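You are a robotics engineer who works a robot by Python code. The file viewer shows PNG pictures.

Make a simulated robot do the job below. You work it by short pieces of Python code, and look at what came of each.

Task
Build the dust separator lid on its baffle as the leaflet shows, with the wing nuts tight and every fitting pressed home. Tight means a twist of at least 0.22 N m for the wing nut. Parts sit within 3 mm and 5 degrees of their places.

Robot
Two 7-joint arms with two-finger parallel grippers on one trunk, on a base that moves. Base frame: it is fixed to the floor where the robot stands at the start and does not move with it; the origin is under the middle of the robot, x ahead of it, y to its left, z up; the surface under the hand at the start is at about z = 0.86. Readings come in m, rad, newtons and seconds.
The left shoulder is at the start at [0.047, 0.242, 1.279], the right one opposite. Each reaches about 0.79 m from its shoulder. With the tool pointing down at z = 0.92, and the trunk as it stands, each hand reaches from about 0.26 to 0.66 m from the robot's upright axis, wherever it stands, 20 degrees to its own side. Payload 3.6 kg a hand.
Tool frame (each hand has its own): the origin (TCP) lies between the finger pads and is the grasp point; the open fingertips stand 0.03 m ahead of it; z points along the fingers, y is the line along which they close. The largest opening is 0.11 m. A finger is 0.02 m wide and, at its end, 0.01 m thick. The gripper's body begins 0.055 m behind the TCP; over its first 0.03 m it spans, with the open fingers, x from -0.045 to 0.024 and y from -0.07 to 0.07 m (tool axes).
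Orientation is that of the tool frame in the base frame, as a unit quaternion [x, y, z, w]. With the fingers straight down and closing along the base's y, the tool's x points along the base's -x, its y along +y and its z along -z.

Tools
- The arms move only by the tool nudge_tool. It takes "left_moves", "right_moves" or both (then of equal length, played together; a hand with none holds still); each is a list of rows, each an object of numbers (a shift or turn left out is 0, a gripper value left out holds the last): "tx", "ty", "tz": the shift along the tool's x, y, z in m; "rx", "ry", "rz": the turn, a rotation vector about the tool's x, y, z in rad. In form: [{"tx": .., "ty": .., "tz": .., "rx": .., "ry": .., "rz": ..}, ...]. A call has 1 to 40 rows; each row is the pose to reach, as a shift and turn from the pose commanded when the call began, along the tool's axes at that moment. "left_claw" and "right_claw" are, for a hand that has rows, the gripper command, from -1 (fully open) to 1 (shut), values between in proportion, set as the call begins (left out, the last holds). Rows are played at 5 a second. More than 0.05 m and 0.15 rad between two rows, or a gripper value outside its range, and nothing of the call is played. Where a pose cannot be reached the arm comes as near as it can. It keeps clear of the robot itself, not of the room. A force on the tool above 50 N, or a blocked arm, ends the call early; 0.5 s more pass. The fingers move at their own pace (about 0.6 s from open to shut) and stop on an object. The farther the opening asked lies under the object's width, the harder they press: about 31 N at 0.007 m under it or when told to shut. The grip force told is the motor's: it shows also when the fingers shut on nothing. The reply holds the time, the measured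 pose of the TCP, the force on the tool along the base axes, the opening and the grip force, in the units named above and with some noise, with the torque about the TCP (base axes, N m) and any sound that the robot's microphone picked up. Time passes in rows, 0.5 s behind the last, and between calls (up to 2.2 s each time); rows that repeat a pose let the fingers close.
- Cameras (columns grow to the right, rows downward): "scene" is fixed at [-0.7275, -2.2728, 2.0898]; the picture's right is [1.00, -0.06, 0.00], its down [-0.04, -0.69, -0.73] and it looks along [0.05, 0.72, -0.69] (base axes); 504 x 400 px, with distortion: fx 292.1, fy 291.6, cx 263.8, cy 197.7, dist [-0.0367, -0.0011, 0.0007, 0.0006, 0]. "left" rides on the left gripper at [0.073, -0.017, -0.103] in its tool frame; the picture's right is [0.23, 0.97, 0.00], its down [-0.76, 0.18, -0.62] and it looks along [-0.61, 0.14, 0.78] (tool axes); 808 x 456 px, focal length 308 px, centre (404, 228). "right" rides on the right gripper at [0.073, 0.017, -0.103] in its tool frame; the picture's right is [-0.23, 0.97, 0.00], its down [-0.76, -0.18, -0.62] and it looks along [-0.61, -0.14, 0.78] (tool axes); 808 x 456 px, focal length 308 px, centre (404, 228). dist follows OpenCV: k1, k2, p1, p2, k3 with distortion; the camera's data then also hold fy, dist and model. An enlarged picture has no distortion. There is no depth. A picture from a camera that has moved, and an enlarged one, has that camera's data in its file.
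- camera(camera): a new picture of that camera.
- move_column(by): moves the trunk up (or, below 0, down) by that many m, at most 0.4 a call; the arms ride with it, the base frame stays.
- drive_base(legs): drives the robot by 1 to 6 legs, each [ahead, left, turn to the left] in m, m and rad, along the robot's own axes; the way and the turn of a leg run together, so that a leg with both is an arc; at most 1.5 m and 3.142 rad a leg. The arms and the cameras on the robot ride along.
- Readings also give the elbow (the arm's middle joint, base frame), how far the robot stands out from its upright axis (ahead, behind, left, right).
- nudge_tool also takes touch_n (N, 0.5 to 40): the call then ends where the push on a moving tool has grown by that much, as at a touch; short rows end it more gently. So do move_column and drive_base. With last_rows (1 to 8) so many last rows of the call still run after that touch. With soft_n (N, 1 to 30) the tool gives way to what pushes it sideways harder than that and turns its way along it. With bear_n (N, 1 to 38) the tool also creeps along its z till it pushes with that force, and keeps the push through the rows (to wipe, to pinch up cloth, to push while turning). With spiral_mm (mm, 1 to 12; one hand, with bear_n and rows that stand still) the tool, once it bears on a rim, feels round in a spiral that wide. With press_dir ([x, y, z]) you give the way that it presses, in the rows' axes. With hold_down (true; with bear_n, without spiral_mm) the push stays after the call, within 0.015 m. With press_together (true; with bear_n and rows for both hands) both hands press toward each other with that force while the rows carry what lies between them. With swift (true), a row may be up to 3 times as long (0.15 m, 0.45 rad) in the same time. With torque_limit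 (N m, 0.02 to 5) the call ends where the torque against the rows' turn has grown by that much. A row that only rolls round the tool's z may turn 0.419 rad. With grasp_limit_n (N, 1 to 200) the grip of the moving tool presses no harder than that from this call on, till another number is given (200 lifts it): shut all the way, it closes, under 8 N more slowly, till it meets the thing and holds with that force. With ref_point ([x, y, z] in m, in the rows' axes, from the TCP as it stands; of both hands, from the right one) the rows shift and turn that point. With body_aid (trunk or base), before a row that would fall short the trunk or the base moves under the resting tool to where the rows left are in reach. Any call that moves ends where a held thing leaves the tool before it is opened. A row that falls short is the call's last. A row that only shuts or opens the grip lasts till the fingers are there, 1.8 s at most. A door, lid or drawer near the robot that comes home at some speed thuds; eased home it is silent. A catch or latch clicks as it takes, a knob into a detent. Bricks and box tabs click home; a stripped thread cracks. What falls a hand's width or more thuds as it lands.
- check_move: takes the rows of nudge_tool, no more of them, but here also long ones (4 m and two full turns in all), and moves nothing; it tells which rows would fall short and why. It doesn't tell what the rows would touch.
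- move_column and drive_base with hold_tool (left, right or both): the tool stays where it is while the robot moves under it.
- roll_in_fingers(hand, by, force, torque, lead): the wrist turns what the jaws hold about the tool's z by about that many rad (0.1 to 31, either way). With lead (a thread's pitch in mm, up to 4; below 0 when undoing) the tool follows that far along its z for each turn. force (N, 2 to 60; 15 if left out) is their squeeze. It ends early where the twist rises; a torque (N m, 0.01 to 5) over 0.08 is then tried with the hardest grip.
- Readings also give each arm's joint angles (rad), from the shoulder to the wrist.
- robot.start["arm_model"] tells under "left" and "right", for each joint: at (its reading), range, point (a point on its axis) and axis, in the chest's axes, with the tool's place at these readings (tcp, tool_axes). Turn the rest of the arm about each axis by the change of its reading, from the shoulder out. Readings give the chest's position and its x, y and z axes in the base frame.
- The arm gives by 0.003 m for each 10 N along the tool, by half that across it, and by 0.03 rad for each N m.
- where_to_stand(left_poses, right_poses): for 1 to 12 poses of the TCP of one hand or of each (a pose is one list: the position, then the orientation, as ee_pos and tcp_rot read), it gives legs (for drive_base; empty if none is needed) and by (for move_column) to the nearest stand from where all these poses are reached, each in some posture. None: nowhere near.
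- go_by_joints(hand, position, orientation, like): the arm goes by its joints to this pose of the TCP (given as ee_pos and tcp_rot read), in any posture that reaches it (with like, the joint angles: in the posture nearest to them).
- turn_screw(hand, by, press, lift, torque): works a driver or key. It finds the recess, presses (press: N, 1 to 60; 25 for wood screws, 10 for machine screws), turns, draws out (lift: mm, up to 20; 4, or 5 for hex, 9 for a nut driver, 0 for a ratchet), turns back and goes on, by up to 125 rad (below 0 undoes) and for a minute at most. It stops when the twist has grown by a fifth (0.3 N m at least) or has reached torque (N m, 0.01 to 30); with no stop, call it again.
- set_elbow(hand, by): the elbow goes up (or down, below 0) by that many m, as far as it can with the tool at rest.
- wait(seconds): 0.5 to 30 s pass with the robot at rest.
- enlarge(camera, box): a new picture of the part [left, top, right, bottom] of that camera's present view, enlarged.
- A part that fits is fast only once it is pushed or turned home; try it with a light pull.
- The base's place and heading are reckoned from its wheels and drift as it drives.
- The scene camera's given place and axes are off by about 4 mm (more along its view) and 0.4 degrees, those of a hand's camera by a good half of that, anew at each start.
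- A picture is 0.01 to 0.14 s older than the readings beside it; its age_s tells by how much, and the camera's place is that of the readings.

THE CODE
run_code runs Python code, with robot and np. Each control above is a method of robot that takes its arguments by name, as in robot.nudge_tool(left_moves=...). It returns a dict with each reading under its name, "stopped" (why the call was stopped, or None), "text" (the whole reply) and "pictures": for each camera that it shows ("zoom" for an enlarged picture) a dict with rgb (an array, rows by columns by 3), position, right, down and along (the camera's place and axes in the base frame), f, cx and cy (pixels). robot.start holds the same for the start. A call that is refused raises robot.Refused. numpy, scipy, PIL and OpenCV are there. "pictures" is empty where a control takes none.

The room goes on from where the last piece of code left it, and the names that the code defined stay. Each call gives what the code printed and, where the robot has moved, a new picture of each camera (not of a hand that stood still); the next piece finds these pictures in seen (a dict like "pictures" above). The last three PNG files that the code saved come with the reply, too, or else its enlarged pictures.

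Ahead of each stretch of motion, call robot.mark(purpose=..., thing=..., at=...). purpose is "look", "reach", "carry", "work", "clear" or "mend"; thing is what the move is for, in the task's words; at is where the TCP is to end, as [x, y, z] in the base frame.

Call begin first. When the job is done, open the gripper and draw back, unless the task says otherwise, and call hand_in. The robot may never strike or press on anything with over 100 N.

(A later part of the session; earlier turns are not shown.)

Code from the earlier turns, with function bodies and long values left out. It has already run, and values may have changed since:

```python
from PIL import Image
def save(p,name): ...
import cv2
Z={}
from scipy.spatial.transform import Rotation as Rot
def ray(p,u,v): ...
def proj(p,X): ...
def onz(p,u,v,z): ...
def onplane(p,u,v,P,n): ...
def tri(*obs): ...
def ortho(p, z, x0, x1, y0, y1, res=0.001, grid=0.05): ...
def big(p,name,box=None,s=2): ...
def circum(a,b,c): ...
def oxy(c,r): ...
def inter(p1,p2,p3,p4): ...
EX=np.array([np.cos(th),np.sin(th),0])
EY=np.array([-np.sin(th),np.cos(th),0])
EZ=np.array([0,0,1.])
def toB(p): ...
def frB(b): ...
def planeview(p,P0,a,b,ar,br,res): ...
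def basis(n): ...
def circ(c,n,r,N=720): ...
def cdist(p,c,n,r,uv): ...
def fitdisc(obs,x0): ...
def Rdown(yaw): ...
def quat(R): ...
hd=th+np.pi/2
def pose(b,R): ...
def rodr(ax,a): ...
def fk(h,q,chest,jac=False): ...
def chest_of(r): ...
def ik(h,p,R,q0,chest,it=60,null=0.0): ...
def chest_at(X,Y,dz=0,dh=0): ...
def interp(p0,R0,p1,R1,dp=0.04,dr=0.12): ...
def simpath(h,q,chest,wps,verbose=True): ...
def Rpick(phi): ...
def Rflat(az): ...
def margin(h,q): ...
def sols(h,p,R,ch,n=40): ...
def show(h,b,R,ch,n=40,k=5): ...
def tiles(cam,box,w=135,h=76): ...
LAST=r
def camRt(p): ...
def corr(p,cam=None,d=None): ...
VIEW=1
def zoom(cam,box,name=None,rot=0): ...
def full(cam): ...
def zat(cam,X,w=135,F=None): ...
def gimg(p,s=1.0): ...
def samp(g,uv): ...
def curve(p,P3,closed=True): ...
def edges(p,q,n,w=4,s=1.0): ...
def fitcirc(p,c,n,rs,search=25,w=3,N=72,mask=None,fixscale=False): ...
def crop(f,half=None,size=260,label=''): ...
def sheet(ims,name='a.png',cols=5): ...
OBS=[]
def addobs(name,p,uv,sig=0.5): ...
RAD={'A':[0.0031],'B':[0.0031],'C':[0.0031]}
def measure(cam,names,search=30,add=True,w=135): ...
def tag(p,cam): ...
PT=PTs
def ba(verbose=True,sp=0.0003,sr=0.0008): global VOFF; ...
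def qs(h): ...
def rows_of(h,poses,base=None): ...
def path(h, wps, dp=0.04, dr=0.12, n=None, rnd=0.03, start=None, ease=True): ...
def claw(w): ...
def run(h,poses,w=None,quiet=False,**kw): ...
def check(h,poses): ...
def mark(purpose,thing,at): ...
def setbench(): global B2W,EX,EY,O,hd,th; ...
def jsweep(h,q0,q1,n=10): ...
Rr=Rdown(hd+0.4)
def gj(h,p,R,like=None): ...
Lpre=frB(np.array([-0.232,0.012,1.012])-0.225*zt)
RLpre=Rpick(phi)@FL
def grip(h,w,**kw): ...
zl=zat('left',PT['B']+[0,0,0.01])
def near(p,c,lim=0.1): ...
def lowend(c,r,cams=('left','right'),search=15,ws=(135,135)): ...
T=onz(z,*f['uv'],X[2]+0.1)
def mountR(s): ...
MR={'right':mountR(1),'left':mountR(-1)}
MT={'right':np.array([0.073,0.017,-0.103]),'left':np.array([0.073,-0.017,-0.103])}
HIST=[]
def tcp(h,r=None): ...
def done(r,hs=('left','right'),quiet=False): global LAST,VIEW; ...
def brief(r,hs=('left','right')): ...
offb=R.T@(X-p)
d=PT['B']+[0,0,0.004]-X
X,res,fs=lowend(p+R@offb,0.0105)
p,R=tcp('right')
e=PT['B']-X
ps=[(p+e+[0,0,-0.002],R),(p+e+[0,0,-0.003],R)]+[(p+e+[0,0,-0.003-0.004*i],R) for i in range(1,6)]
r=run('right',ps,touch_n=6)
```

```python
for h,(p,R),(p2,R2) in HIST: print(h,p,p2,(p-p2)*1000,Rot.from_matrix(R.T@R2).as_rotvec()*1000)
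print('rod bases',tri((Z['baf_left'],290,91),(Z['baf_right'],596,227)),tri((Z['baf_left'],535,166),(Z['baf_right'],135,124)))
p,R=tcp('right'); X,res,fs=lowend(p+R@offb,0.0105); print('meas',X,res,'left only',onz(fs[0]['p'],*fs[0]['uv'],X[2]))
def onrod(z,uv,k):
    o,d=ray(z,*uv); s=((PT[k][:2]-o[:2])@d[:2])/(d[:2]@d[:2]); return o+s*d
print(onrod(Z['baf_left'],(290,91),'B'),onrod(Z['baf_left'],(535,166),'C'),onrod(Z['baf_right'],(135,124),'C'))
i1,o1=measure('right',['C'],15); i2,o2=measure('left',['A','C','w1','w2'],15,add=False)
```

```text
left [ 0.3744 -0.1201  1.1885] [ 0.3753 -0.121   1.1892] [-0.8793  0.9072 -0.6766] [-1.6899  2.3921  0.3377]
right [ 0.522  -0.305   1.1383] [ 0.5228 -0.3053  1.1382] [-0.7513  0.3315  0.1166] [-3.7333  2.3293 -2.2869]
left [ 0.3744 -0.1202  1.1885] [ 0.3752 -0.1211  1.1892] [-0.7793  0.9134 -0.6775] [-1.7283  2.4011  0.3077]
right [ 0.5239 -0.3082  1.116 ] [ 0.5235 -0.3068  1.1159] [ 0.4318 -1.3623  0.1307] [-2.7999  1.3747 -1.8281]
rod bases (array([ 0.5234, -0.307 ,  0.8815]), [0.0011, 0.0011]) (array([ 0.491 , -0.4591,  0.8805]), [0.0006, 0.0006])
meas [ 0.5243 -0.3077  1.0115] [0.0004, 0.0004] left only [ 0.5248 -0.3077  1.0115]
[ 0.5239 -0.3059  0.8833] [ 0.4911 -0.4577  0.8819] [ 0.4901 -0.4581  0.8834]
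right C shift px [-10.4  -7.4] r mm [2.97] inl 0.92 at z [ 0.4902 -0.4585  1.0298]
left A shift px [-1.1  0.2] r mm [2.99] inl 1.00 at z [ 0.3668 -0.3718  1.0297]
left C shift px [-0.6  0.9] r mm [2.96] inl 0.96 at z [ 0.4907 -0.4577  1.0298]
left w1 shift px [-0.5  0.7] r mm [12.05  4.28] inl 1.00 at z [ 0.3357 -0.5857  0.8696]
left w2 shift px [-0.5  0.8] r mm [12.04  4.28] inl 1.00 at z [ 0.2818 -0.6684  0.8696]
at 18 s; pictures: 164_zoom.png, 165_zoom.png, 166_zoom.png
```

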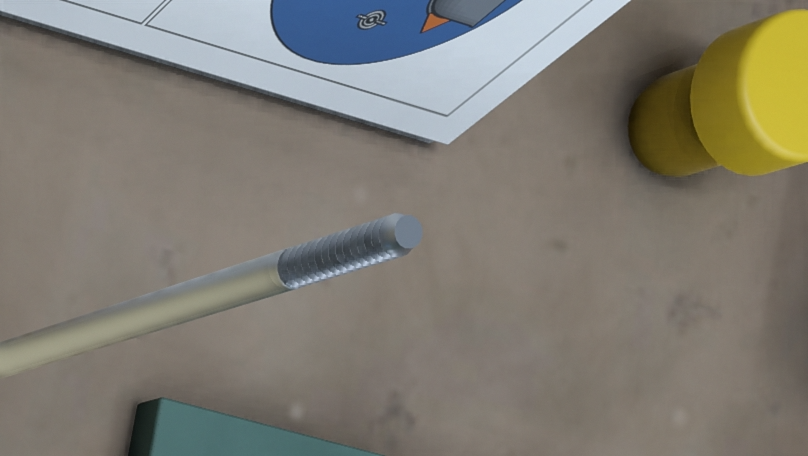

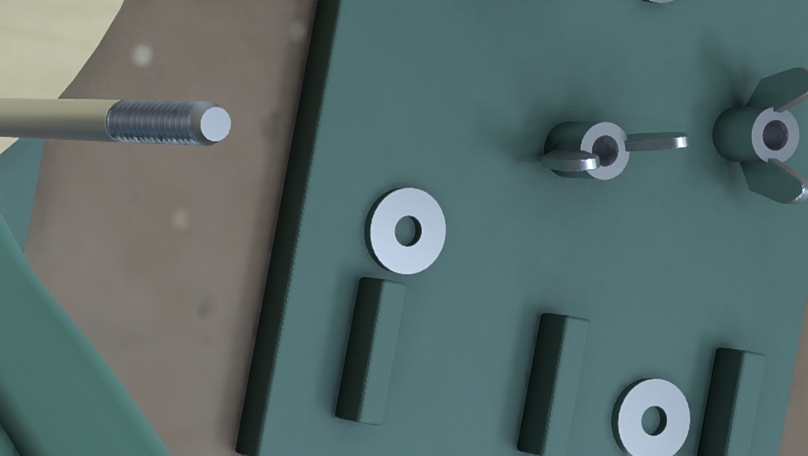

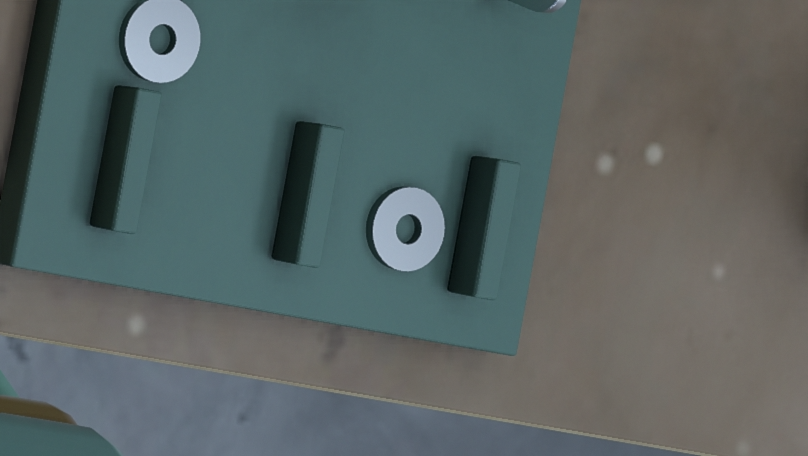

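```python
def tcpc(h):
    Rc,t=camRt(robot.camera(camera=h)['pictures'][h]); R=Rc@MR[h].T; return t-R@MT[h],R
def tcpr(h,r=None):
    r=r or LAST; return np.array(r[h+'_ee_pos'],float),Rot.from_quat(r[h+'_tcp_rot']).as_matrix()
def blend(a,b,k): return a[0]+k*(b[0]-a[0]),a[1]@Rot.from_rotvec(k*Rot.from_matrix(a[1].T@b[1]).as_rotvec()).as_matrix()
def meas(h): return blend(tcpr(h),tcpc(h),0.4)
CMD={'right':blend((np.array([0.5238,-0.3066,1.1153]),Rr),meas('right'),0.3),'left':blend((Lpre,RLpre),meas('left'),0.2)}
def tcp(h): return CMD[h][0].copy(),CMD[h][1].copy()
def done(r,hs=('left','right'),quiet=False,new=None,k=0.2):
    global LAST,VIEW
    LAST=r; VIEW+=1
    for h in hs:
        m=meas(h)
        if new is None or r['stopped']: CMD[h]=m
        else:
            HIST.append((h,new[h],tcpr(h),tcpc(h)))
            free=np.linalg.norm(r[h+'_wrist_force'])<2 and np.linalg.norm(m[0]-new[h][0])<0.004
            CMD[h]=blend(new[h],m,k if free else 0)
    if not quiet or r['stopped']: brief(r,hs)
    return r
def brief(r,hs=('left','right')):
    for h in hs:
        p,R=meas(h); print(h,'pos',p,'B',toB(p),'-cmd',((p-CMD[h][0])*1000).round(1),(Rot.from_matrix(R@CMD[h][1].T).as_rotvec()*1000).round(0),'F',r[h+'_wrist_force'],'M',r[h+'_moment'],'w',r[h+'_width'],'grip',r[h+'_finger_force'],'q',np.round(r[h+'_joint angles'],2))
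    known=('time_s','left_','right_','trunk travel','robot x','stands out','chest','left joints allow','right joints allow')
    ex=[l for l in r['text'].split('\n') if not l.startswith(known)]
    print('t',r['time_s'],'stopped',r['stopped'],ex if ex else '')
def apply(h,row):
    p,R=tcp(h); return p+R@np.array([row.get(k,0) for k in('tx','ty','tz')]),R@Rot.from_rotvec([row.get(k,0) for k in('rx','ry','rz')]).as_matrix()
def run(h,poses,w=None,quiet=False,**kw):
    rows=poses if isinstance(poses[0],dict) else rows_of(h,poses); a={h+'_moves':rows}
    if w is not None: a[h+'_claw']=claw(w)
    new=None if ('bear_n' in kw or 'soft_n' in kw) else {h:apply(h,rows[-1])}
    return done(robot.nudge_tool(**a,**kw),(h,),quiet,new)
def run2(lp,rp,lw=None,rw=None,quiet=False,**kw):
    n=max(len(lp),len(rp)); a={}; new={}
    for h,ps,w in (('left',lp,lw),('right',rp,rw)):
        rows=rows_of(h,ps+[ps[-1]]*(n-len(ps))); a[h+'_moves']=rows; new[h]=apply(h,rows[-1])
        if w is not None: a[h+'_claw']=claw(w)
    return done(robot.nudge_tool(**a,**kw),('left','right'),quiet,new)
def gj(h,p,R,like=None):
    kw=dict(hand=h,position=[float(a) for a in p],orientation=[float(a) for a in quat(R)])
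    if like is not None: kw['like']=[float(a) for a in like]
    return done(robot.go_by_joints(**kw),(h,),False,{h:(np.array(p),R)},0.0)
p,R=tcp('right'); g=np.r_[PT['B'][:2]+[0,-0.0003],0.9855]
mark('carry','spacer',g)
r=run('right',path('right',[(g,Rr)],dp=0.018))
```

```text
right pos [ 0.5242 -0.3065  0.9862] B [-0.075   0.0534  0.9862] -cmd [ 0.4 -0.1  0.5] [ 1. -0. -4.] F [0.4, -0.2, -1.2] M [-0.01, 0.01, 0.0] w 0.0189 grip 31.3 q [ 1.38  0.22 -1.44  1.09  1.88 -1.82  1.3 ]
t 20.1 stopped None
at 20 s; pictures: scene, right
```

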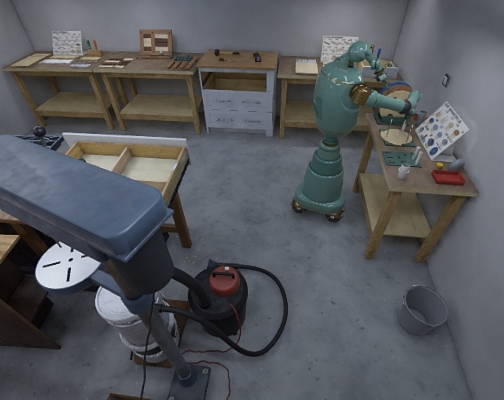

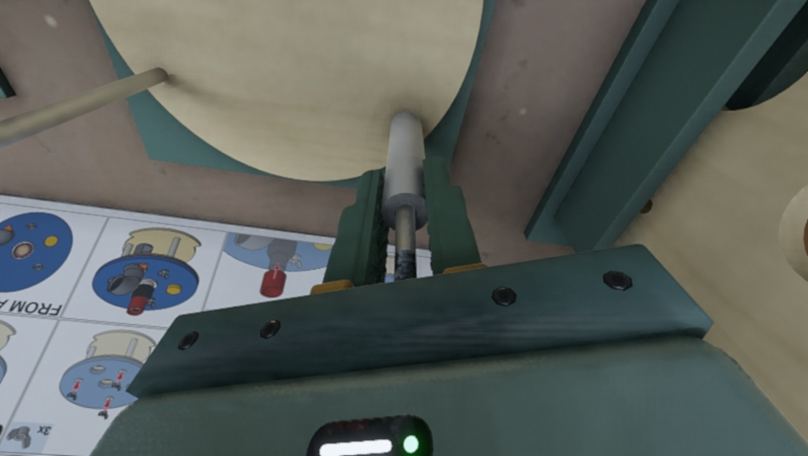

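```python
p,R=tcp('right'); g=PT['sp2']+[0,0,0.003]
mark('clear','spacer',p+[0,0,0.10])
run('right',[(p,R)]*2+path('right',[(p+[0,0,0.10],Rr),(g+[0,0,0.115]-0.03*EX,Rr),(g+[0,0,0.05],Rr)],dp=0.04),w=0.042)
i1,o1=measure('right',['sp2','sp3','w3','n1'],20,w=160)
z=zat('left',np.r_[PT['B'][:2],0.983]); f=fitcirc(z,np.r_[PT['B'][:2],0.983],EZ,[0.0105],15); print('spacer top on rod',onrod(z,f['uv'],'B'),f['inl'])
g=onz(o1['sp2']['p'],*o1['sp2']['uv'],PT['sp2'][2])*0.5+PT['sp2']*0.5+[0,0,0.003]
mark('reach','spacer',g)
run('right',path('right',[(g,Rr)],dp=0.025)); grip('right',0.0)
def held_top(c,rs,w=200):
    z=zat('right',c,w); f=fitcirc(z,c,EZ,rs,20); X=onz(z,*f['uv'],c[2]); p,R=tcpc('right'); return R.T@(X-p),f
off,f2=held_top(PT['sp2'],RAD['sp2']); print('in tool',off,f2['r'],f2['inl'])
p,R=tcp('right'); tgt=PT['C']+[0,0,0.108]-Rr@(off*[1,0,1])
mark('carry','spacer',tgt)
run('right',path('right',[(p+[0,0,0.12],Rr),(tgt+[0,0,0.012]+0.06*EX,Rr),(tgt,Rr)],dp=0.04)+[(tgt,Rr)])
p,R=tcp('right'); X,res,fs=lowend(p+R@off-[0,0,0.1],0.0105); print('meas',X,res,'err',(X-PT['C'])*1000,'left only',(onz(fs[0]['p'],*fs[0]['uv'],PT['C'][2]+0.008)-PT['C'])*1000)
sheet([crop(f),crop(f2)]+[crop(f) for f in fs]+i1,cols=4)
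```

```text
right pos [ 0.4603 -0.661   1.0226] B [0.2851 0.0501 1.0226] -cmd [ 0.1 -0.1  1.6] [ 2. -1.  0.] F [-0.1, -0.6, 0.0] M [-0.03, 0.01, 0.01] w 0.0418 grip 0.0 q [ 1.29  1.18 -1.32  1.6   2.   -1.81  0.84]
t 23.9 stopped None 
right sp2 shift px [ 8.2 -2.4] r mm [10.5   4.76] inl 0.88 at z [ 0.4599 -0.66    0.9677]
right sp3 shift px [ 8.8 -2.9] r mm [10.49  4.75] inl 0.99 at z [ 0.4498 -0.7191  0.9676]
right w3 shift px [ 7.3 -2.1] r mm [12.01  4.33] inl 1.00 at z [ 0.4128 -0.6645  0.8696]
right n1 shift px [ 7.6 -1.7] r mm [8.05 4.31] inl 0.94 at z [ 0.4187 -0.608   0.8776]
spacer top on rod [ 0.524  -0.3058  0.9813] 0.8611111111111112
right pos [ 0.4602 -0.6615  0.9709] B [0.2856 0.0501 0.9709] -cmd [ 0.1 -0.8  0.2] [ 1. -0. -1.] F [0.1, -0.1, -0.3] M [-0.01, 0.02, 0.0] w 0.0418 grip 0.0 q [ 1.18  1.15 -1.33  1.55  1.89 -1.66  0.76]
t 25.2 stopped None 
right pos [ 0.4606 -0.6612  0.9713] B [0.2852 0.0504 0.9713] -cmd [ 0.4 -0.4  0.5] [ 0. -1. -1.] F [0.7, -0.2, 0.3] M [0.05, -0.01, -0.01] w 0.0188 grip 30.5 q [ 1.19  1.15 -1.33  1.55  1.89 -1.66  0.77]
t 25.9 stopped None 
in tool [0.0007 0.0001 0.0041] [0.0105 0.0048] 0.6111111111111112
right pos [ 0.4933 -0.4567  1.1418] B [0.0782 0.0482 1.1418] -cmd [ 1.4  0.8 -0.1] [ 1. -0. -1.] F [-0.7, 0.3, -0.1] M [0.04, -0.01, 0.01] w 0.0187 grip 31.4 q [ 1.66  0.72 -1.42  1.56  2.32 -2.14  1.45]
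t 28.3 stopped None 
meas [ 0.4923 -0.4567  1.0385] [0.0002, 0.0002] err [1.4463 1.1318 8.7091] left only [1.5301 0.3007 8.    ]
at 28 s; pictures: scene, right, a.png
```

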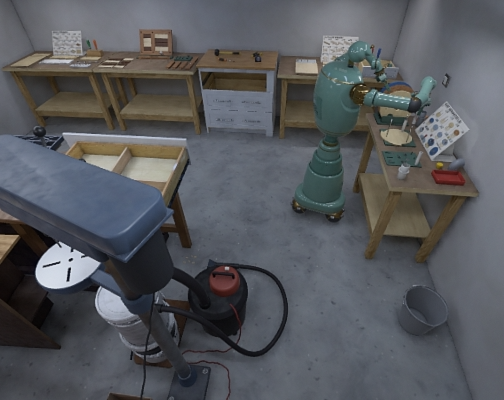

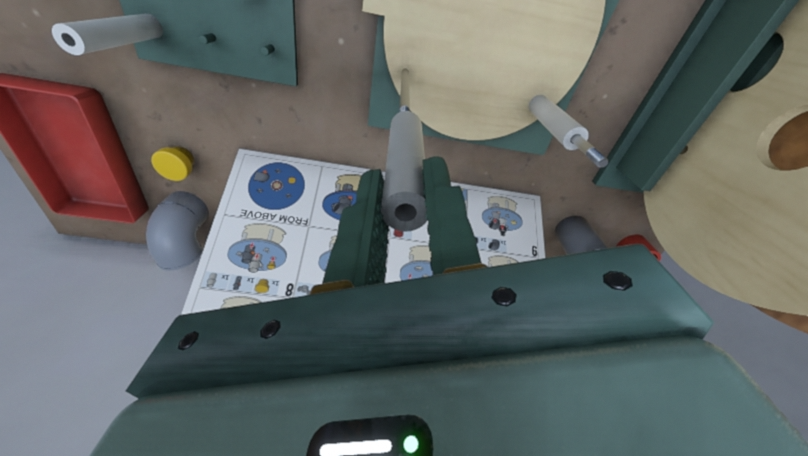

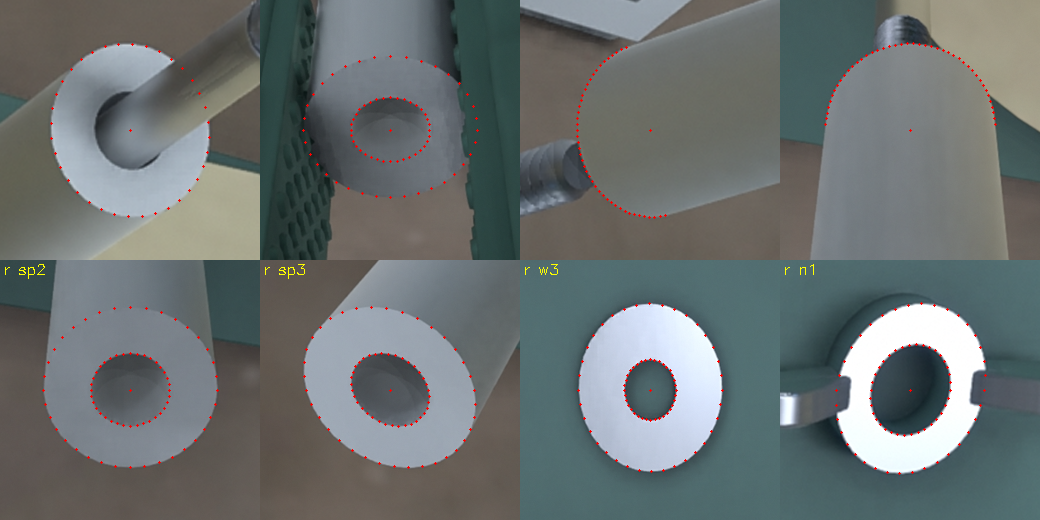

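```python
i1,o1=measure('right',['B','sp3'],15)
def start_on(k,X,gain=0.7,depth=0.014):
    p,R=tcp('right'); e=(PT[k]-X)*gain; gap=X[2]-PT[k][2]; e[2]=0
    zs=[-0.4*gap,-0.75*gap]+list(-gap-np.arange(0.001,depth,0.004))
    return run('right',[(p+e+[0,0,a],R) for a in zs],touch_n=6)
mark('carry','spacer',np.r_[PT['C'][:2],0.9855])
r=start_on('C',X)
if not r['stopped']:
    p,R=tcp('right'); run('right',path('right',[(np.r_[p[:2],0.9855],Rr)],dp=0.02))
```

```text
right B shift px [0.6 6.3] r mm [2.98] inl 0.81 at z [ 0.5245 -0.3057  1.0298]
right sp3 shift px [ 5.5 -0.7] r mm [10.47  4.73] inl 0.99 at z [ 0.45   -0.7193  0.9676]
right pos [ 0.4902 -0.4584  1.1201] B [0.0803 0.0455 1.1201] -cmd [-0.6 -0.1 -0. ] [ 1. -1. -0.] F [0.7, -0.4, -0.3] M [0.01, -0.04, 0.01] w 0.0187 grip 31.1 q [ 1.61  0.73 -1.42  1.59  2.26 -2.09  1.43]
t 29.9 stopped None 
right pos [ 0.4898 -0.4591  0.9859] B [0.0812 0.0452 0.9859] -cmd [-0.8 -0.7  0.3] [ 1. -0. -0.] F [0.6, 0.5, -0.9] M [0.04, 0.04, 0.01] w 0.0187 grip 31.5 q [ 1.3   0.7  -1.38  1.53  1.89 -1.84  1.26]
t 32.3 stopped None
at 32 s; pictures: scene, right, 206_zoom.png, 207_zoom.png
```

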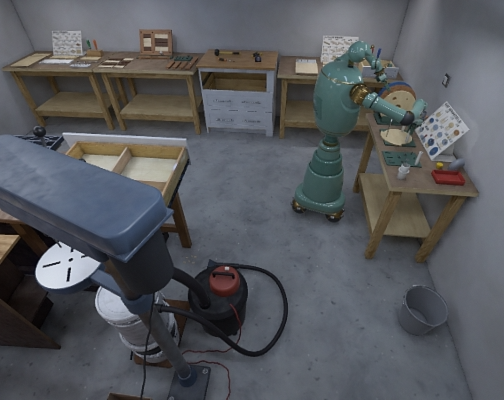

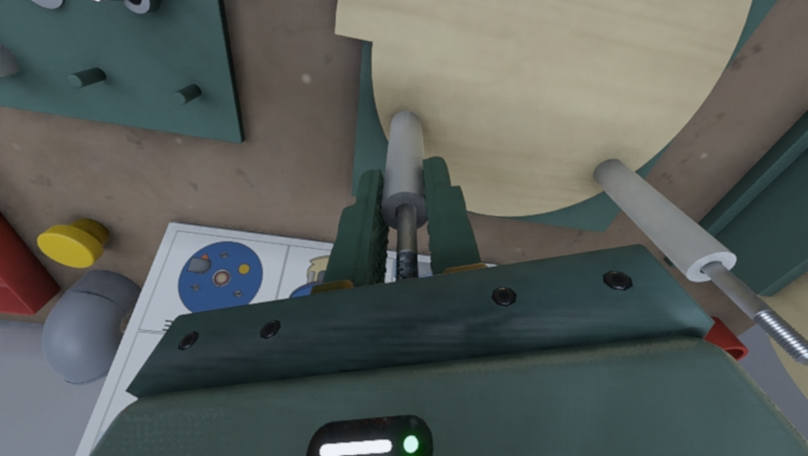

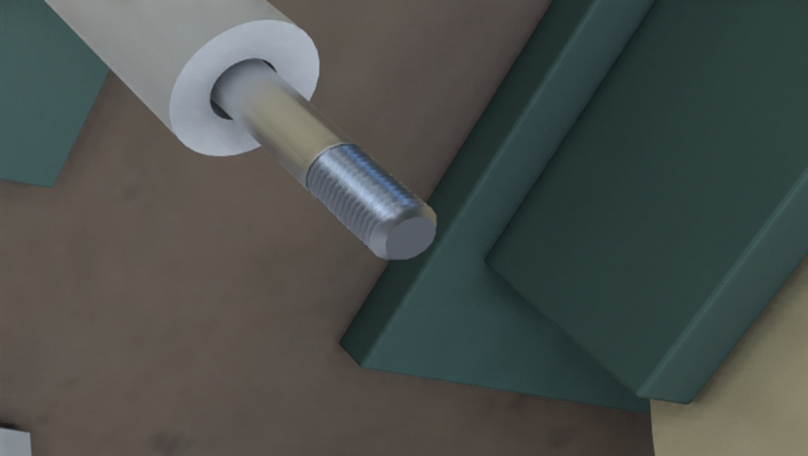

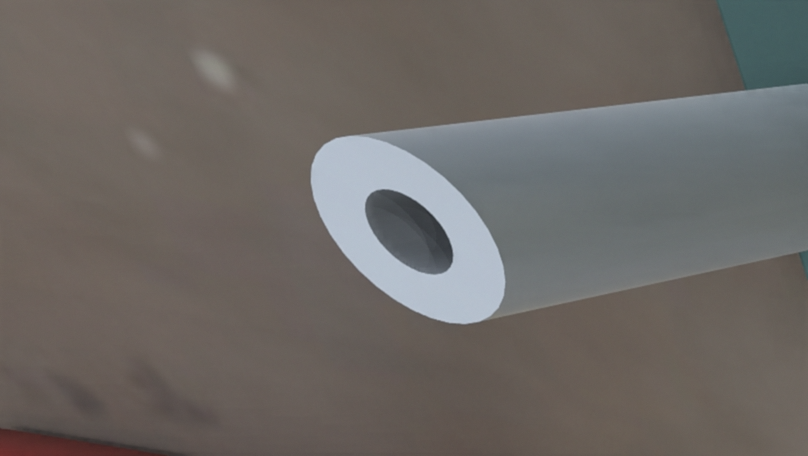

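```python
p,R=tcp('right'); g=PT['sp3']+[0,0,0.003]
mark('clear','spacer',p+[0,0,0.09])
run('right',[(p,R)]*2+path('right',[(p+[0,0,0.10],Rr),(g+[0,0,0.10]-0.04*EX,Rr),(g+[0,0,0.045],Rr)],dp=0.04),w=0.042)
i1,o1=measure('right',['sp3','w3','n1','n3'],20,w=160)
Z['plug1']=zoom('right',[330,130,600,283],'b.png')
mark('reach','spacer',g)
run('right',path('right',[(g,Rr)],dp=0.025)); grip('right',0.0)
off,f2=held_top(PT['sp3'],RAD['sp3']); print('in tool',off,f2['r'],f2['inl'])
p,R=tcp('right'); tgt=PT['A']+[0,0,0.108]-Rr@(off*[1,0,1])
mark('carry','spacer',tgt)
run('right',path('right',[(p+[0,0,0.11],Rr),(tgt+[0,0,0.012]+0.07*EX+0.02*EY,Rr),(tgt,Rr)],dp=0.04)+[(tgt,Rr)])
p,R=tcp('right'); X,res,fs=lowend(p+R@off-[0,0,0.1],0.0105); print('meas',X,res,'err',(X-PT['A'])*1000,'left only',(onz(fs[0]['p'],*fs[0]['uv'],PT['A'][2]+0.008)-PT['A'])*1000)
sheet([crop(f2)]+[crop(f) for f in fs]+i1,cols=4)
```

```text
right pos [ 0.4505 -0.7212  1.0164] B [0.3461 0.0506 1.0164] -cmd [ 0.3 -0.9  0.6] [-4. -1.  1.] F [-0.5, 0.0, 1.0] M [0.01, -0.03, 0.03] w 0.0415 grip 0.0 q [ 1.23  1.27 -1.27  1.53  2.   -1.77  0.66]
t 35.6 stopped None 
right sp3 shift px [-0.5 -7.6] r mm [10.52  4.78] inl 0.90 at z [ 0.4492 -0.7201  0.9676]
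right w3 shift px [-0.4 -6.2] r mm [12.05  4.33] inl 1.00 at z [ 0.4123 -0.6657  0.8696]
right n1 shift px [ 0.5 -6.4] r mm [8.05 4.33] inl 0.93 at z [ 0.4181 -0.6092  0.8776]
right n3 shift px [ -3.5 -20. ] r mm [8.  4.1] inl 0.00 at z [ 0.3623 -0.6957  0.8776]
right pos [ 0.4509 -0.7201  0.9709] B [0.3449 0.0508 0.9709] -cmd [ 0.6 -0.   0.2] [-5. -1.  1.] F [0.9, 0.2, 0.0] M [0.0, 0.02, -0.01] w 0.0415 grip 0.0 q [ 1.14  1.23 -1.28  1.48  1.91 -1.63  0.59]
t 36.8 stopped None 
right pos [ 0.4509 -0.7201  0.9713] B [0.345  0.0508 0.9713] -cmd [ 0.5 -0.   0.5] [-4. -0.  1.] F [-0.7, 0.5, 1.6] M [-0.02, 0.01, 0.03] w 0.0189 grip 30.9 q [ 1.14  1.23 -1.28  1.48  1.91 -1.64  0.59]
t 37.4 stopped None 
in tool [0.0005 0.0001 0.0046] [0.0105 0.0048] 0.6458333333333334
right pos [ 0.3672 -0.3709  1.1415] B [ 0.0149 -0.0904  1.1415] -cmd [-0.1  0.8 -0.7] [-1. -1. -1.] F [0.5, 0.3, -0.2] M [0.01, -0.02, 0.0] w 0.0189 grip 31.4 q [ 1.69  0.66 -1.45  2.03  2.38 -2.09  1.96]
t 40.8 stopped None 
meas [ 0.3657 -0.3715  1.0407] [0.0005, 0.0005] err [-1.1088  0.5073 10.9895] left only [-0.696  -2.7694  8.    ]
at 41 s; pictures: scene, right, b.png, a.png
```

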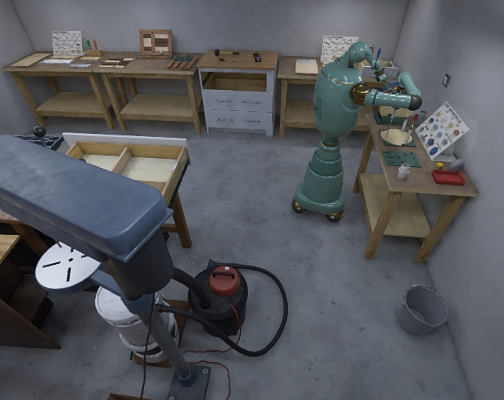

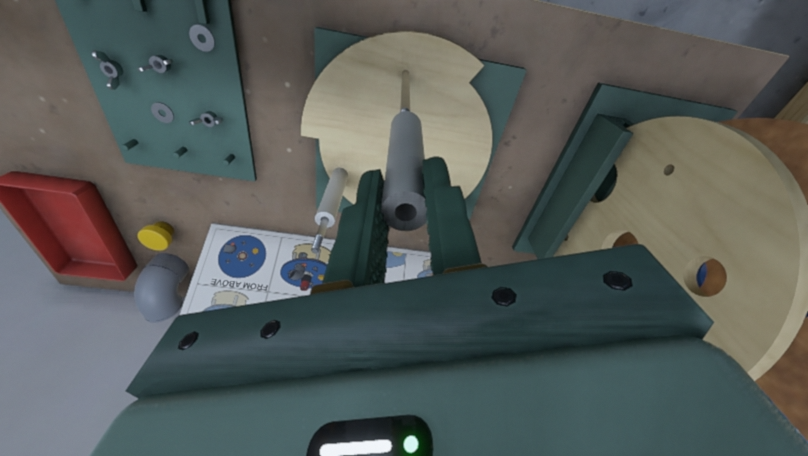

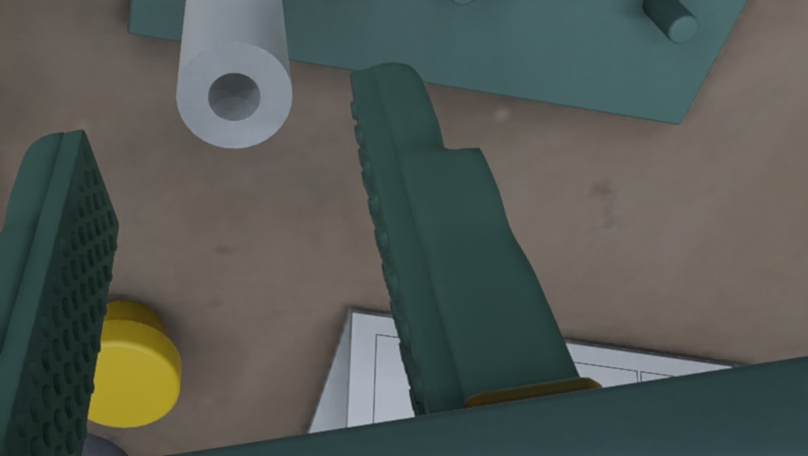

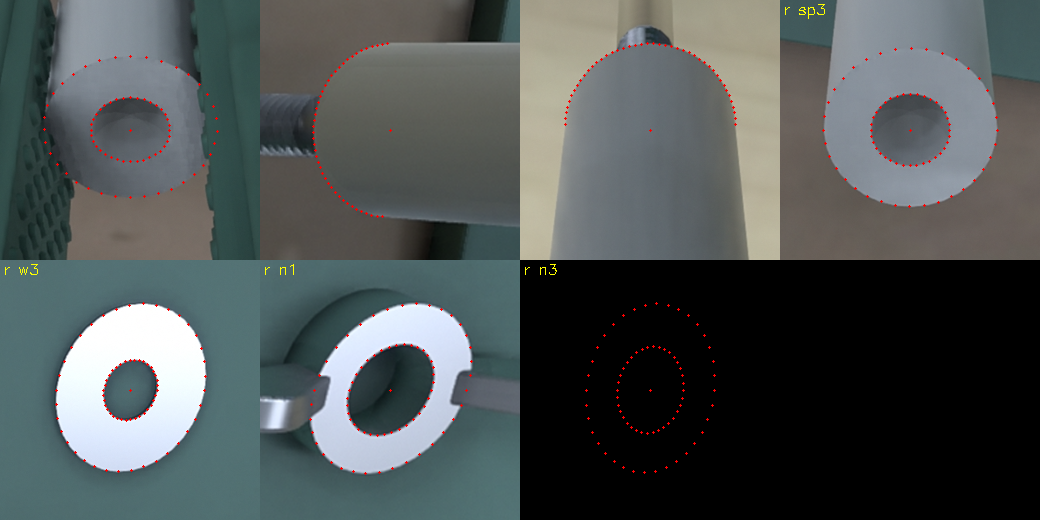

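```python
OBS[:]=[o for o in OBS if not(o['name']=='n3' and o['view']>3)]
def overlay(p,curves,name=None,col=(255,0,0)):
    im=np.ascontiguousarray(p['rgb'].astype(np.uint8)).copy()
    for C in curves:
        for u in np.atleast_2d(proj(p,C)):
            if np.all(np.abs(u)<5000): cv2.circle(im,(int(round(u[0]-0.5)),int(round(u[1]-0.5))),1,col,-1)
    if name: Image.fromarray(im).save(name)
    return im
i1,o1=measure('right',['C','w1','w3','n1','n2','n3'],15)
overlay(fs[0]['p'],[circ(PT['A'],EZ,0.003,24),circ(X,EZ,0.0105,40),circ(PT['A']-[0,0,0.02],EZ,0.004,24)],'a.png')
overlay(fs[1]['p'],[circ(PT['A'],EZ,0.003,24),circ(X,EZ,0.0105,40),circ(PT['A']-[0,0,0.02],EZ,0.004,24),circ(PT['A']-[0,0,0.147],EZ,0.004,24)],'b.png')
```

```text
right C shift px [-1.3 -9.9] r mm [2.94] inl 0.86 at z [ 0.4887 -0.4577  1.0298]
right w1 shift px [ 4.7 -4.9] r mm [11.98  4.31] inl 1.00 at z [ 0.3352 -0.5847  0.8696]
right w3 shift px [ 5.3 -5.9] r mm [11.96  4.31] inl 1.00 at z [ 0.4119 -0.6639  0.8696]
right n1 shift px [ 4.4 -5.7] r mm [7.98 4.29] inl 0.91 at z [ 0.4178 -0.6077  0.8776]
right n2 shift px [ 5.6 -5.2] r mm [7.98 4.35] inl 0.89 at z [ 0.3582 -0.6376  0.8776]
right n3 shift px [ 6.8 -5.4] r mm [7.97 4.33] inl 0.86 at z [ 0.3632 -0.6933  0.8776]
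at 41 s; pictures: a.png, b.png
```

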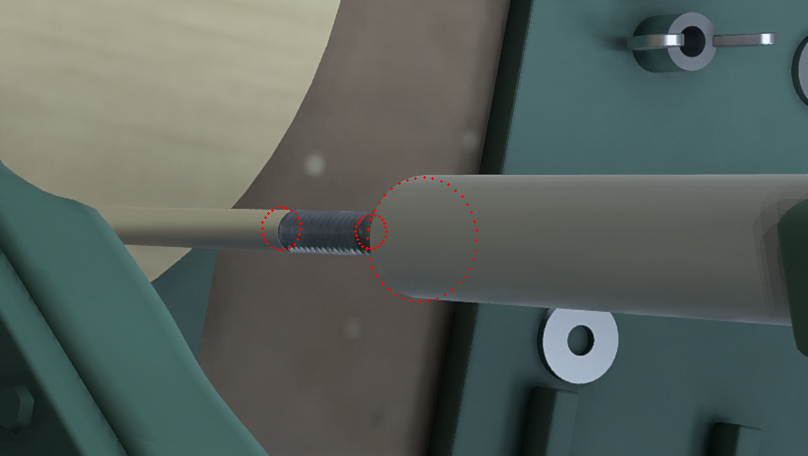

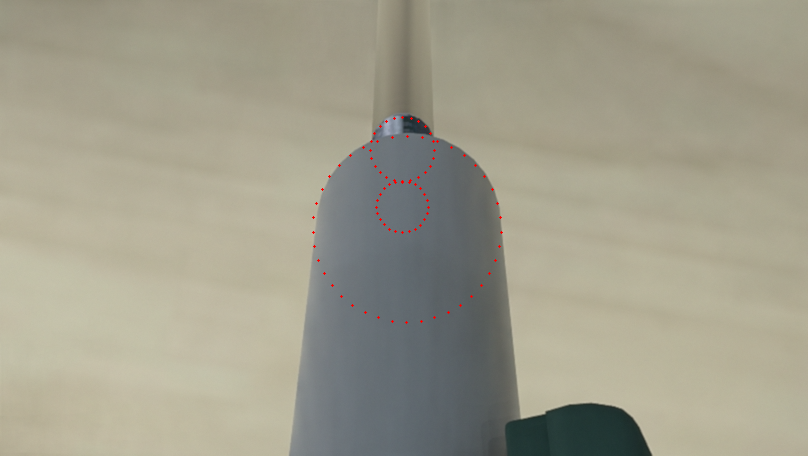

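```python
mark('carry','spacer',np.r_[PT['A'][:2],0.9855])
r=start_on('A',PT['A']+[-0.001,0.0,0.0095],gain=0.8)
if not r['stopped']:
    p,R=tcp('right'); run('right',path('right',[(np.r_[p[:2],0.9855],Rr)],dp=0.02))
ba(verbose=['A','B','C','w1','n1'],sp=0.0006,sr=0.0015); setbench()
```

```text
right pos [ 0.368  -0.3724  1.1195] B [ 0.0162 -0.0894  1.1195] -cmd [-0.1 -0.5 -0.1] [-1. -0.  0.] F [-0.2, -0.4, 0.6] M [-0.04, -0.01, 0.01] w 0.0189 grip 30.8 q [ 1.64  0.66 -1.45  2.04  2.31 -2.06  1.94]
t 42.4 stopped None 
right pos [ 0.3677 -0.371   0.986 ] B [ 0.0149 -0.09    0.986 ] -cmd [-0.4  0.7  0.4] [-1. -2. -1.] F [0.0, -0.2, 0.0] M [0.0, -0.02, 0.02] w 0.0189 grip 31.4 q [ 1.28  0.65 -1.48  1.98  1.86 -1.9   1.8 ]
t 44.5 stopped None 
left [-0.9  0.7  0.6 -0.9  5.5 -1.3] sd [0.5 0.8 1.7 1.2 1.2 1.6]
right [ 0.2 -1.4 -1.2  1.9 -4.4 -1.5] sd [0.7 0.9 1.7 1.3 1.2 1.3]
stands {0: array([ 0.0005, -0.0029, -0.0033])}
A [ 0.3668 -0.3719  1.0298] sd [0.8 0.5 1.8]
B [ 0.5236 -0.3061  1.0298] sd [0.8 0.5 1.8]
C [ 0.4907 -0.4578  1.0297] sd [0.9 0.6 1.8]
n1 [ 0.4186 -0.6087  0.8776] sd [1.  0.7 1.8]
w1 [ 0.3356 -0.5855  0.8697] sd [0.9 0.7 1.8]
rms 0.18 bad []
max view offs [0.6812 1.4314 0.8062 0.8099 1.0709 1.6529]
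O [ 0.4588 -0.3715  0.    ] R 0.09200088744645102 th -99.7356103064717
at 45 s; pictures: scene, right
```

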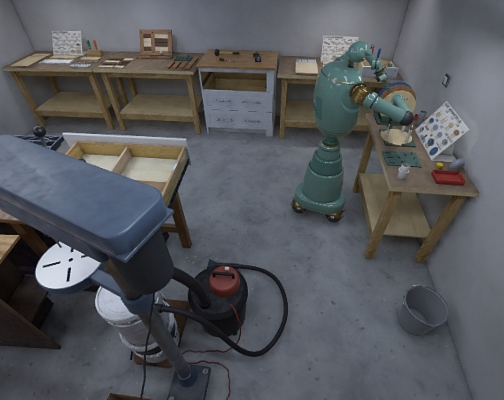

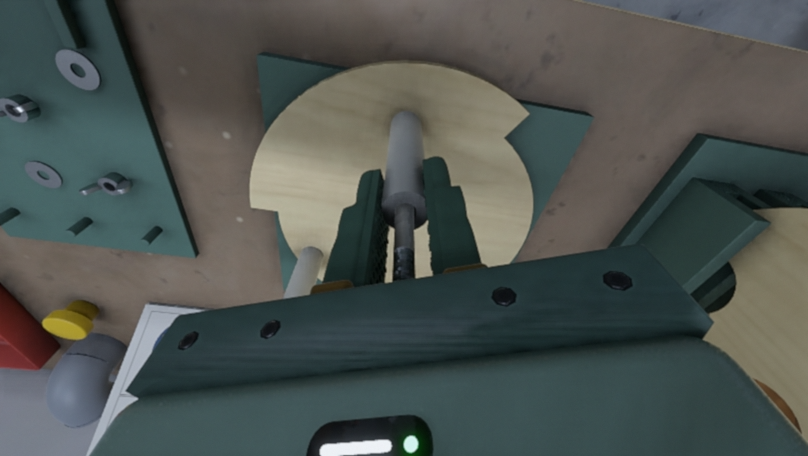

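```python
FREE=np.array([(0,0),(808,0),(808,330),(712,325),(695,262),(665,236),(625,238),(545,135),(522,138),(524,205),(570,250),(278,298),(308,218),(290,186),(240,228),(160,335),(128,392),(0,456)],np.float32)
def vcam(h,p,R):
    Rc=R@MR[h]; return dict(position=p+R@MT[h],right=Rc[:,0],down=Rc[:,1],along=Rc[:,2],f=307.5,cx=404.,cy=228.)
ch=chest_of(LAST)
def Rtilt(yaw,tilt): return Rdown(hd+yaw)@Rot.from_euler('y',-tilt).as_matrix()
tp=[PT[k]+[0,0,0.02] for k in 'ABC']+[frB((0,0,1.05)),frB((0.083,-0.039,1.05)),frB((-0.071,-0.045,1.05))]
for b,yaw,tl in [((0.05,-0.05,1.25),0.7,0),((0.05,-0.06,1.24),0.6,0.15),((0.04,-0.06,1.23),0.5,0.15),((0.06,-0.07,1.24),0.6,0.25),((0.03,-0.04,1.23),0.4,0.1)]:
    R=Rtilt(yaw,tl); v=vcam('right',frB(b),R); uv=proj(v,np.array(tp))
    print(b,yaw,tl,'cam',toB(v['position']).round(3),[(tuple(u.round().astype(int)),round(cv2.pointPolygonTest(FREE,tuple(map(float,u)),True))) for u in uv])
    simpath('right',qs('right'),ch,[('v',frB(b),R)])
```

```text
(0.05, -0.05, 1.25) 0.7 0 cam [ 0.084 -0.117  1.353] [((np.int64(459), np.int64(62)), 62), ((np.int64(457), np.int64(217)), 51), ((np.int64(339), np.int64(159)), 56), ((np.int64(425), np.int64(155)), 98), ((np.int64(366), np.int64(81)), 81), ((np.int64(505), np.int64(148)), 17)]
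v        err 0.000 marg 0.17 q [ 2.05  0.71 -1.58  1.82  2.69 -2.16  1.46] elbow [ 0.32 -0.12  1.38] wrist [ 0.05 -0.05  1.44]
(0.05, -0.06, 1.24) 0.6 0.15 cam [ 0.085 -0.142  1.331] [((np.int64(449), np.int64(33)), 33), ((np.int64(461), np.int64(192)), 62), ((np.int64(334), np.int64(149)), 58), ((np.int64(422), np.int64(135)), 100), ((np.int64(351), np.int64(66)), 66), ((np.int64(506), np.int64(119)), 24)]
v        err 0.000 marg 0.34 q [ 1.9   0.78 -1.38  1.99  2.52 -2.15  1.66] elbow [ 0.34 -0.12  1.35] wrist [ 0.07 -0.08  1.43]
(0.04, -0.06, 1.23) 0.5 0.15 cam [ 0.067 -0.145  1.321] [((np.int64(437), np.int64(27)), 27), ((np.int64(469), np.int64(190)), 55), ((np.int64(333), np.int64(157)), 52), ((np.int64(421), np.int64(136)), 102), ((np.int64(340), np.int64(72)), 72), ((np.int64(508), np.int64(110)), 31)]
v        err 0.000 marg 0.38 q [ 1.88  0.75 -1.39  1.99  2.48 -2.14  1.78] elbow [ 0.33 -0.12  1.34] wrist [ 0.05 -0.08  1.42]
(0.06, -0.07, 1.24) 0.6 0.25 cam [ 0.1   -0.159  1.322] [((np.int64(452), np.int64(25)), 25), ((np.int64(461), np.int64(179)), 62), ((np.int64(335), np.int64(140)), 65), ((np.int64(423), np.int64(126)), 100), ((np.int64(352), np.int64(59)), 59), ((np.int64(507), np.int64(109)), 33)]
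v        err 0.000 marg 0.35 q [ 1.85  0.85 -1.3   2.12  2.44 -2.13  1.69] elbow [ 0.36 -0.13  1.33] wrist [ 0.09 -0.11  1.42]
(0.03, -0.04, 1.23) 0.4 0.1 cam [ 0.047 -0.123  1.325] [((np.int64(429), np.int64(1)), 1), ((np.int64(481), np.int64(179)), 42), ((np.int64(336), np.int64(153)), 57), ((np.int64(424), np.int64(122)), 99), ((np.int64(335), np.int64(61)), 61), ((np.int64(515), np.int64(86)), 53)]
v        err 0.000 marg 0.35 q [ 1.9   0.69 -1.44  1.86  2.51 -2.16  1.82] elbow [ 0.31 -0.11  1.35] wrist [ 0.04 -0.06  1.42]
at 45 s; pictures: none, as the robot has not moved
```

```python
Vp=frB((0.055,-0.055,1.245)); VR=Rtilt(0.65,0.1)
p,R=tcp('right'); mark('clear','spacer',Vp)
run('right',[(p,R)]*2+path('right',[(p+[0,0,0.10],R),(Vp,VR)],dp=0.04)+[(Vp,VR)],w=0.11)
i1,o1=measure('right',['A','B','C','w1','w3','n1'],20)
i2,o2=measure('left',['A','B','C','w1','w2','w3','n1'],10)
sheet(i1+i2,cols=7)
```

```text
right pos [ 0.395  -0.4171  1.245 ] B [ 0.0558 -0.0552  1.245 ] -cmd [-0.2 -0.6 -0. ] [-1.  2. -2.] F [-0.1, -0.4, 0.2] M [-0.03, -0.01, -0.03] w 0.1097 grip 0.0 q [ 1.91  0.76 -1.35  1.93  2.64 -2.27  1.65]
t 48.2 stopped None 
right A shift px [4.3 2. ] r mm [3.] inl 1.00 at z [ 0.3669 -0.3712  1.0298]
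right B shift px [-7.1 -5.2] r mm [3.14] inl 0.46 at z [ 0.5226 -0.3081  1.0298]
right C shift px [ 2.2 -4.1] r mm [2.98] inl 0.81 at z [ 0.4897 -0.4575  1.0297]
right w1 shift px [-14. -20.] r mm [12.   4.3] inl 0.00 at z [ 0.3336 -0.5877  0.8697]
right w3 shift px [ 17.5 -20. ] r mm [12.   4.3] inl 0.00 at z [ 0.4086 -0.6612  0.8696]
right n1 shift px [ 4.2 -4.2] r mm [8.02 4.29] inl 0.53 at z [ 0.4177 -0.6078  0.8776]
left A shift px [4.7 2. ] r mm [3.37] inl 0.31 at z [ 0.3664 -0.3729  1.0298]
left B shift px [-8.5  7.5] r mm [2.9] inl 0.31 at z [ 0.5222 -0.3046  1.0298]
left C shift px [-5.3 11.3] r mm [2.87] inl 0.36 at z [ 0.4885 -0.4567  1.0297]
left w1 shift px [11.5  1.3] r mm [12.07  4.26] inl 1.00 at z [ 0.3353 -0.5892  0.8697]
left w2 shift px [12.4  1.5] r mm [12.08  4.27] inl 1.00 at z [ 0.2813 -0.6725  0.8696]
left w3 shift px [12.   0.7] r mm [12.02  4.32] inl 1.00 at z [ 0.4126 -0.6692  0.8696]
left n1 shift px [11.8  0.8] r mm [8.01 4.27] inl 0.83 at z [ 0.4185 -0.6125  0.8776]
at 48 s; pictures: scene, right, a.png
```

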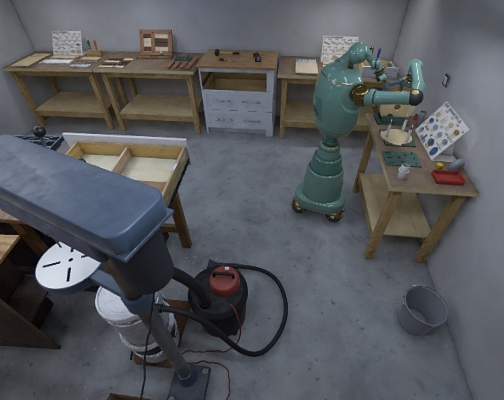

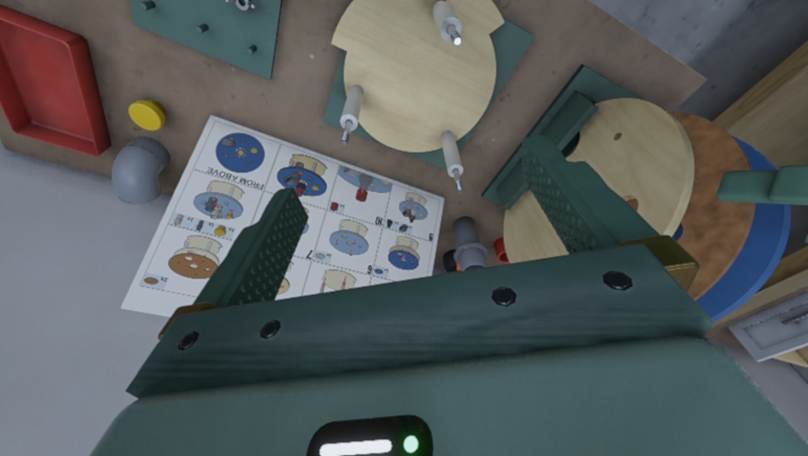

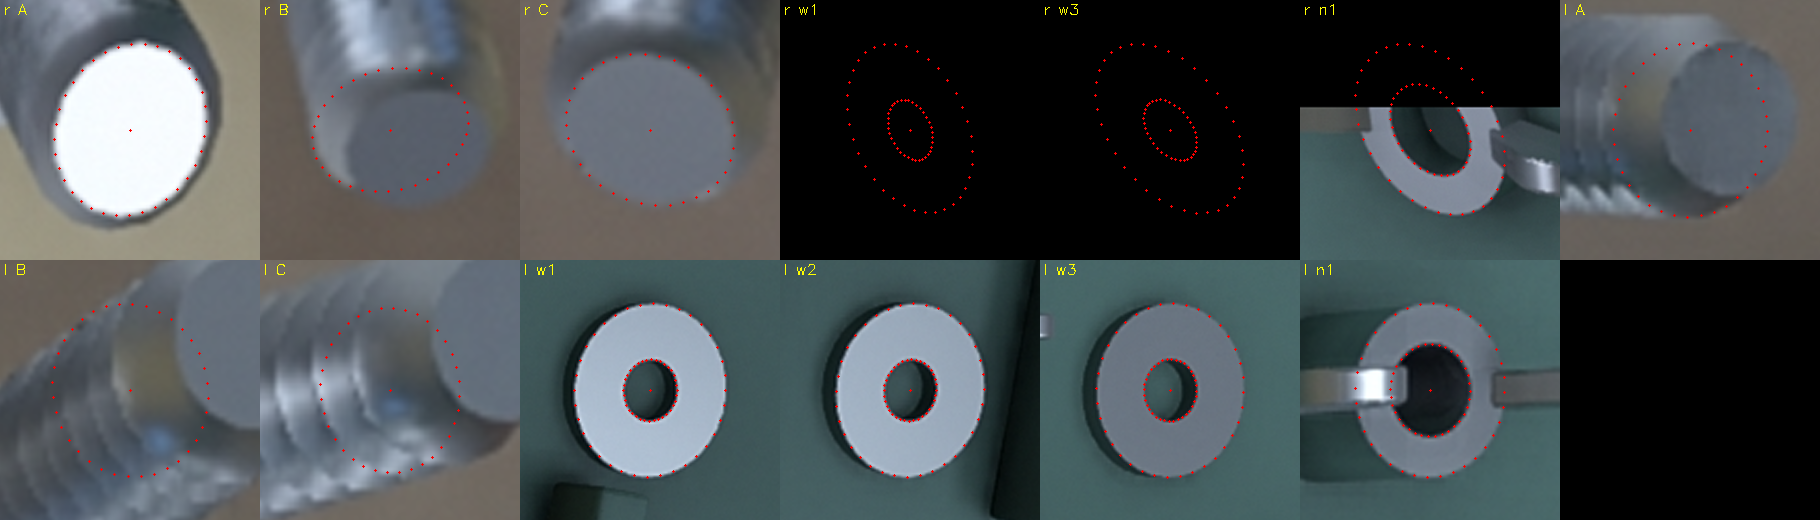

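```python
bad=[('right','B'),('right','w1'),('right','w3'),('left','A'),('left','B'),('left','C')]
OBS[:]=[o for o in OBS if not(o['view']==VIEW and (o['cam'],o['name']) in bad)]
for o in OBS:
    if o['cam']=='left' and o['name']=='w1': print(o['view'],o['t'],Rot.from_matrix(o['R']).as_rotvec(),o['xy'])
print(LAST['left_ee_pos'],LAST['left_tcp_rot'],LAST['left_joint angles'],LAST['chest position'],LAST['robot x, y, heading'],LAST['chest axes'])
print(tcpc('left')[0],CMD['left'][0])
for h,c,a,b in HIST[4:]: print(h,((a[0]-c[0])*1000).round(1),((b[0]-c[0])*1000).round(1),(Rot.from_matrix(a[1]@c[1].T).as_rotvec()*1000).round(1),(Rot.from_matrix(b[1]@c[1].T).as_rotvec()*1000).round(1))
```

```text
3 [ 0.3714 -0.1023  1.3146] [ 2.1518 -2.1241  0.1292] [0.807  0.0604]
22 [ 0.3713 -0.1038  1.3159] [ 2.1512 -2.1215  0.1303] [0.8058 0.0604]
[0.3755, -0.121, 1.1898] [0.942, -0.079, 0.325, 0.029] [2.042, 0.744, -1.726, 2.339, 1.656, -1.56, -1.257] [-0.0099, -0.2713, 1.2738] [-0.0361, -0.2772, 0.093] [[0.9923, 0.0936, -0.0806], [-0.0939, 0.9956, 0.0001], [0.0803, 0.0075, 0.9967]]
[ 0.3741 -0.122   1.1899] [ 0.3742 -0.1212  1.1892]
right [ 0.2 -0.2  0.7] [ 1.  -0.   0.6] [ 2.   0.2 -3.1] [ 0.5 -1.6 -6.7]
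right [-0.2 -0.4  2.1] [0.6 0.4 1.7] [ 4.2 -1.5  1.1] [ 1.4 -1.6 -0.3]
right [ 0.8 -1.2  0.4] [-0.8 -0.8 -0.1] [ 2.   0.2 -0.9] [-0.1 -1.1 -1. ]
right [ 0.5 -0.8  0.3] [0.6 0.  1.1] [ 1.8  0.3 -0.7] [-1.1 -2.2 -1. ]
right [ 1.5  1.3 -0.4] [1.9 0.6 0.3] [ 2.   0.2 -0.9] [-0.1 -1.4 -1.7]
right [-1.  -0.7 -0.2] [-0.2  0.9  0.2] [ 2.  -1.7 -0.7] [ 0.7 -1.9 -0.2]
right [-1.9 -0.4  1. ] [ 0.4 -1.4 -0.4] [ 2.   0.2 -0.9] [-0.7 -0.9 -0.1]
right [ 0.2 -1.1  0.8] [ 0.8 -1.1  0.8] [-4.  -0.5  1.1] [-5.1 -2.4  1.6]
right [ 1.  -0.  -0.4] [0.5 0.  1.2] [-6.  -0.7  1.1] [-6.8 -0.8  1.2]
right [ 0.8 -0.  -0.1] [ 0.3 -0.1  1.6] [-4.7 -0.5  0.8] [-5.5 -0.3  1.2]
right [-0.3  1.5 -0.2] [ 0.1  0.2 -1.7] [-1.8 -2.2 -0.9] [-0.6 -1.2 -0.5]
right [-0.3 -0.4  0. ] [ 0.2 -1.1 -0.3] [-1.7  0.1  1.2] [-1.9 -1.2 -1.3]
right [-1.   0.7  0.3] [0.4 1.1 0.9] [-1.8 -2.2 -0.9] [-2.  -3.5 -1.8]
right [-0.5 -1.1  0. ] [-0.  -0.2 -0. ] [-0.4  3.1 -2.7] [-1.4  1.2 -3.7]
at 48 s; pictures: none, as the robot has not moved
```

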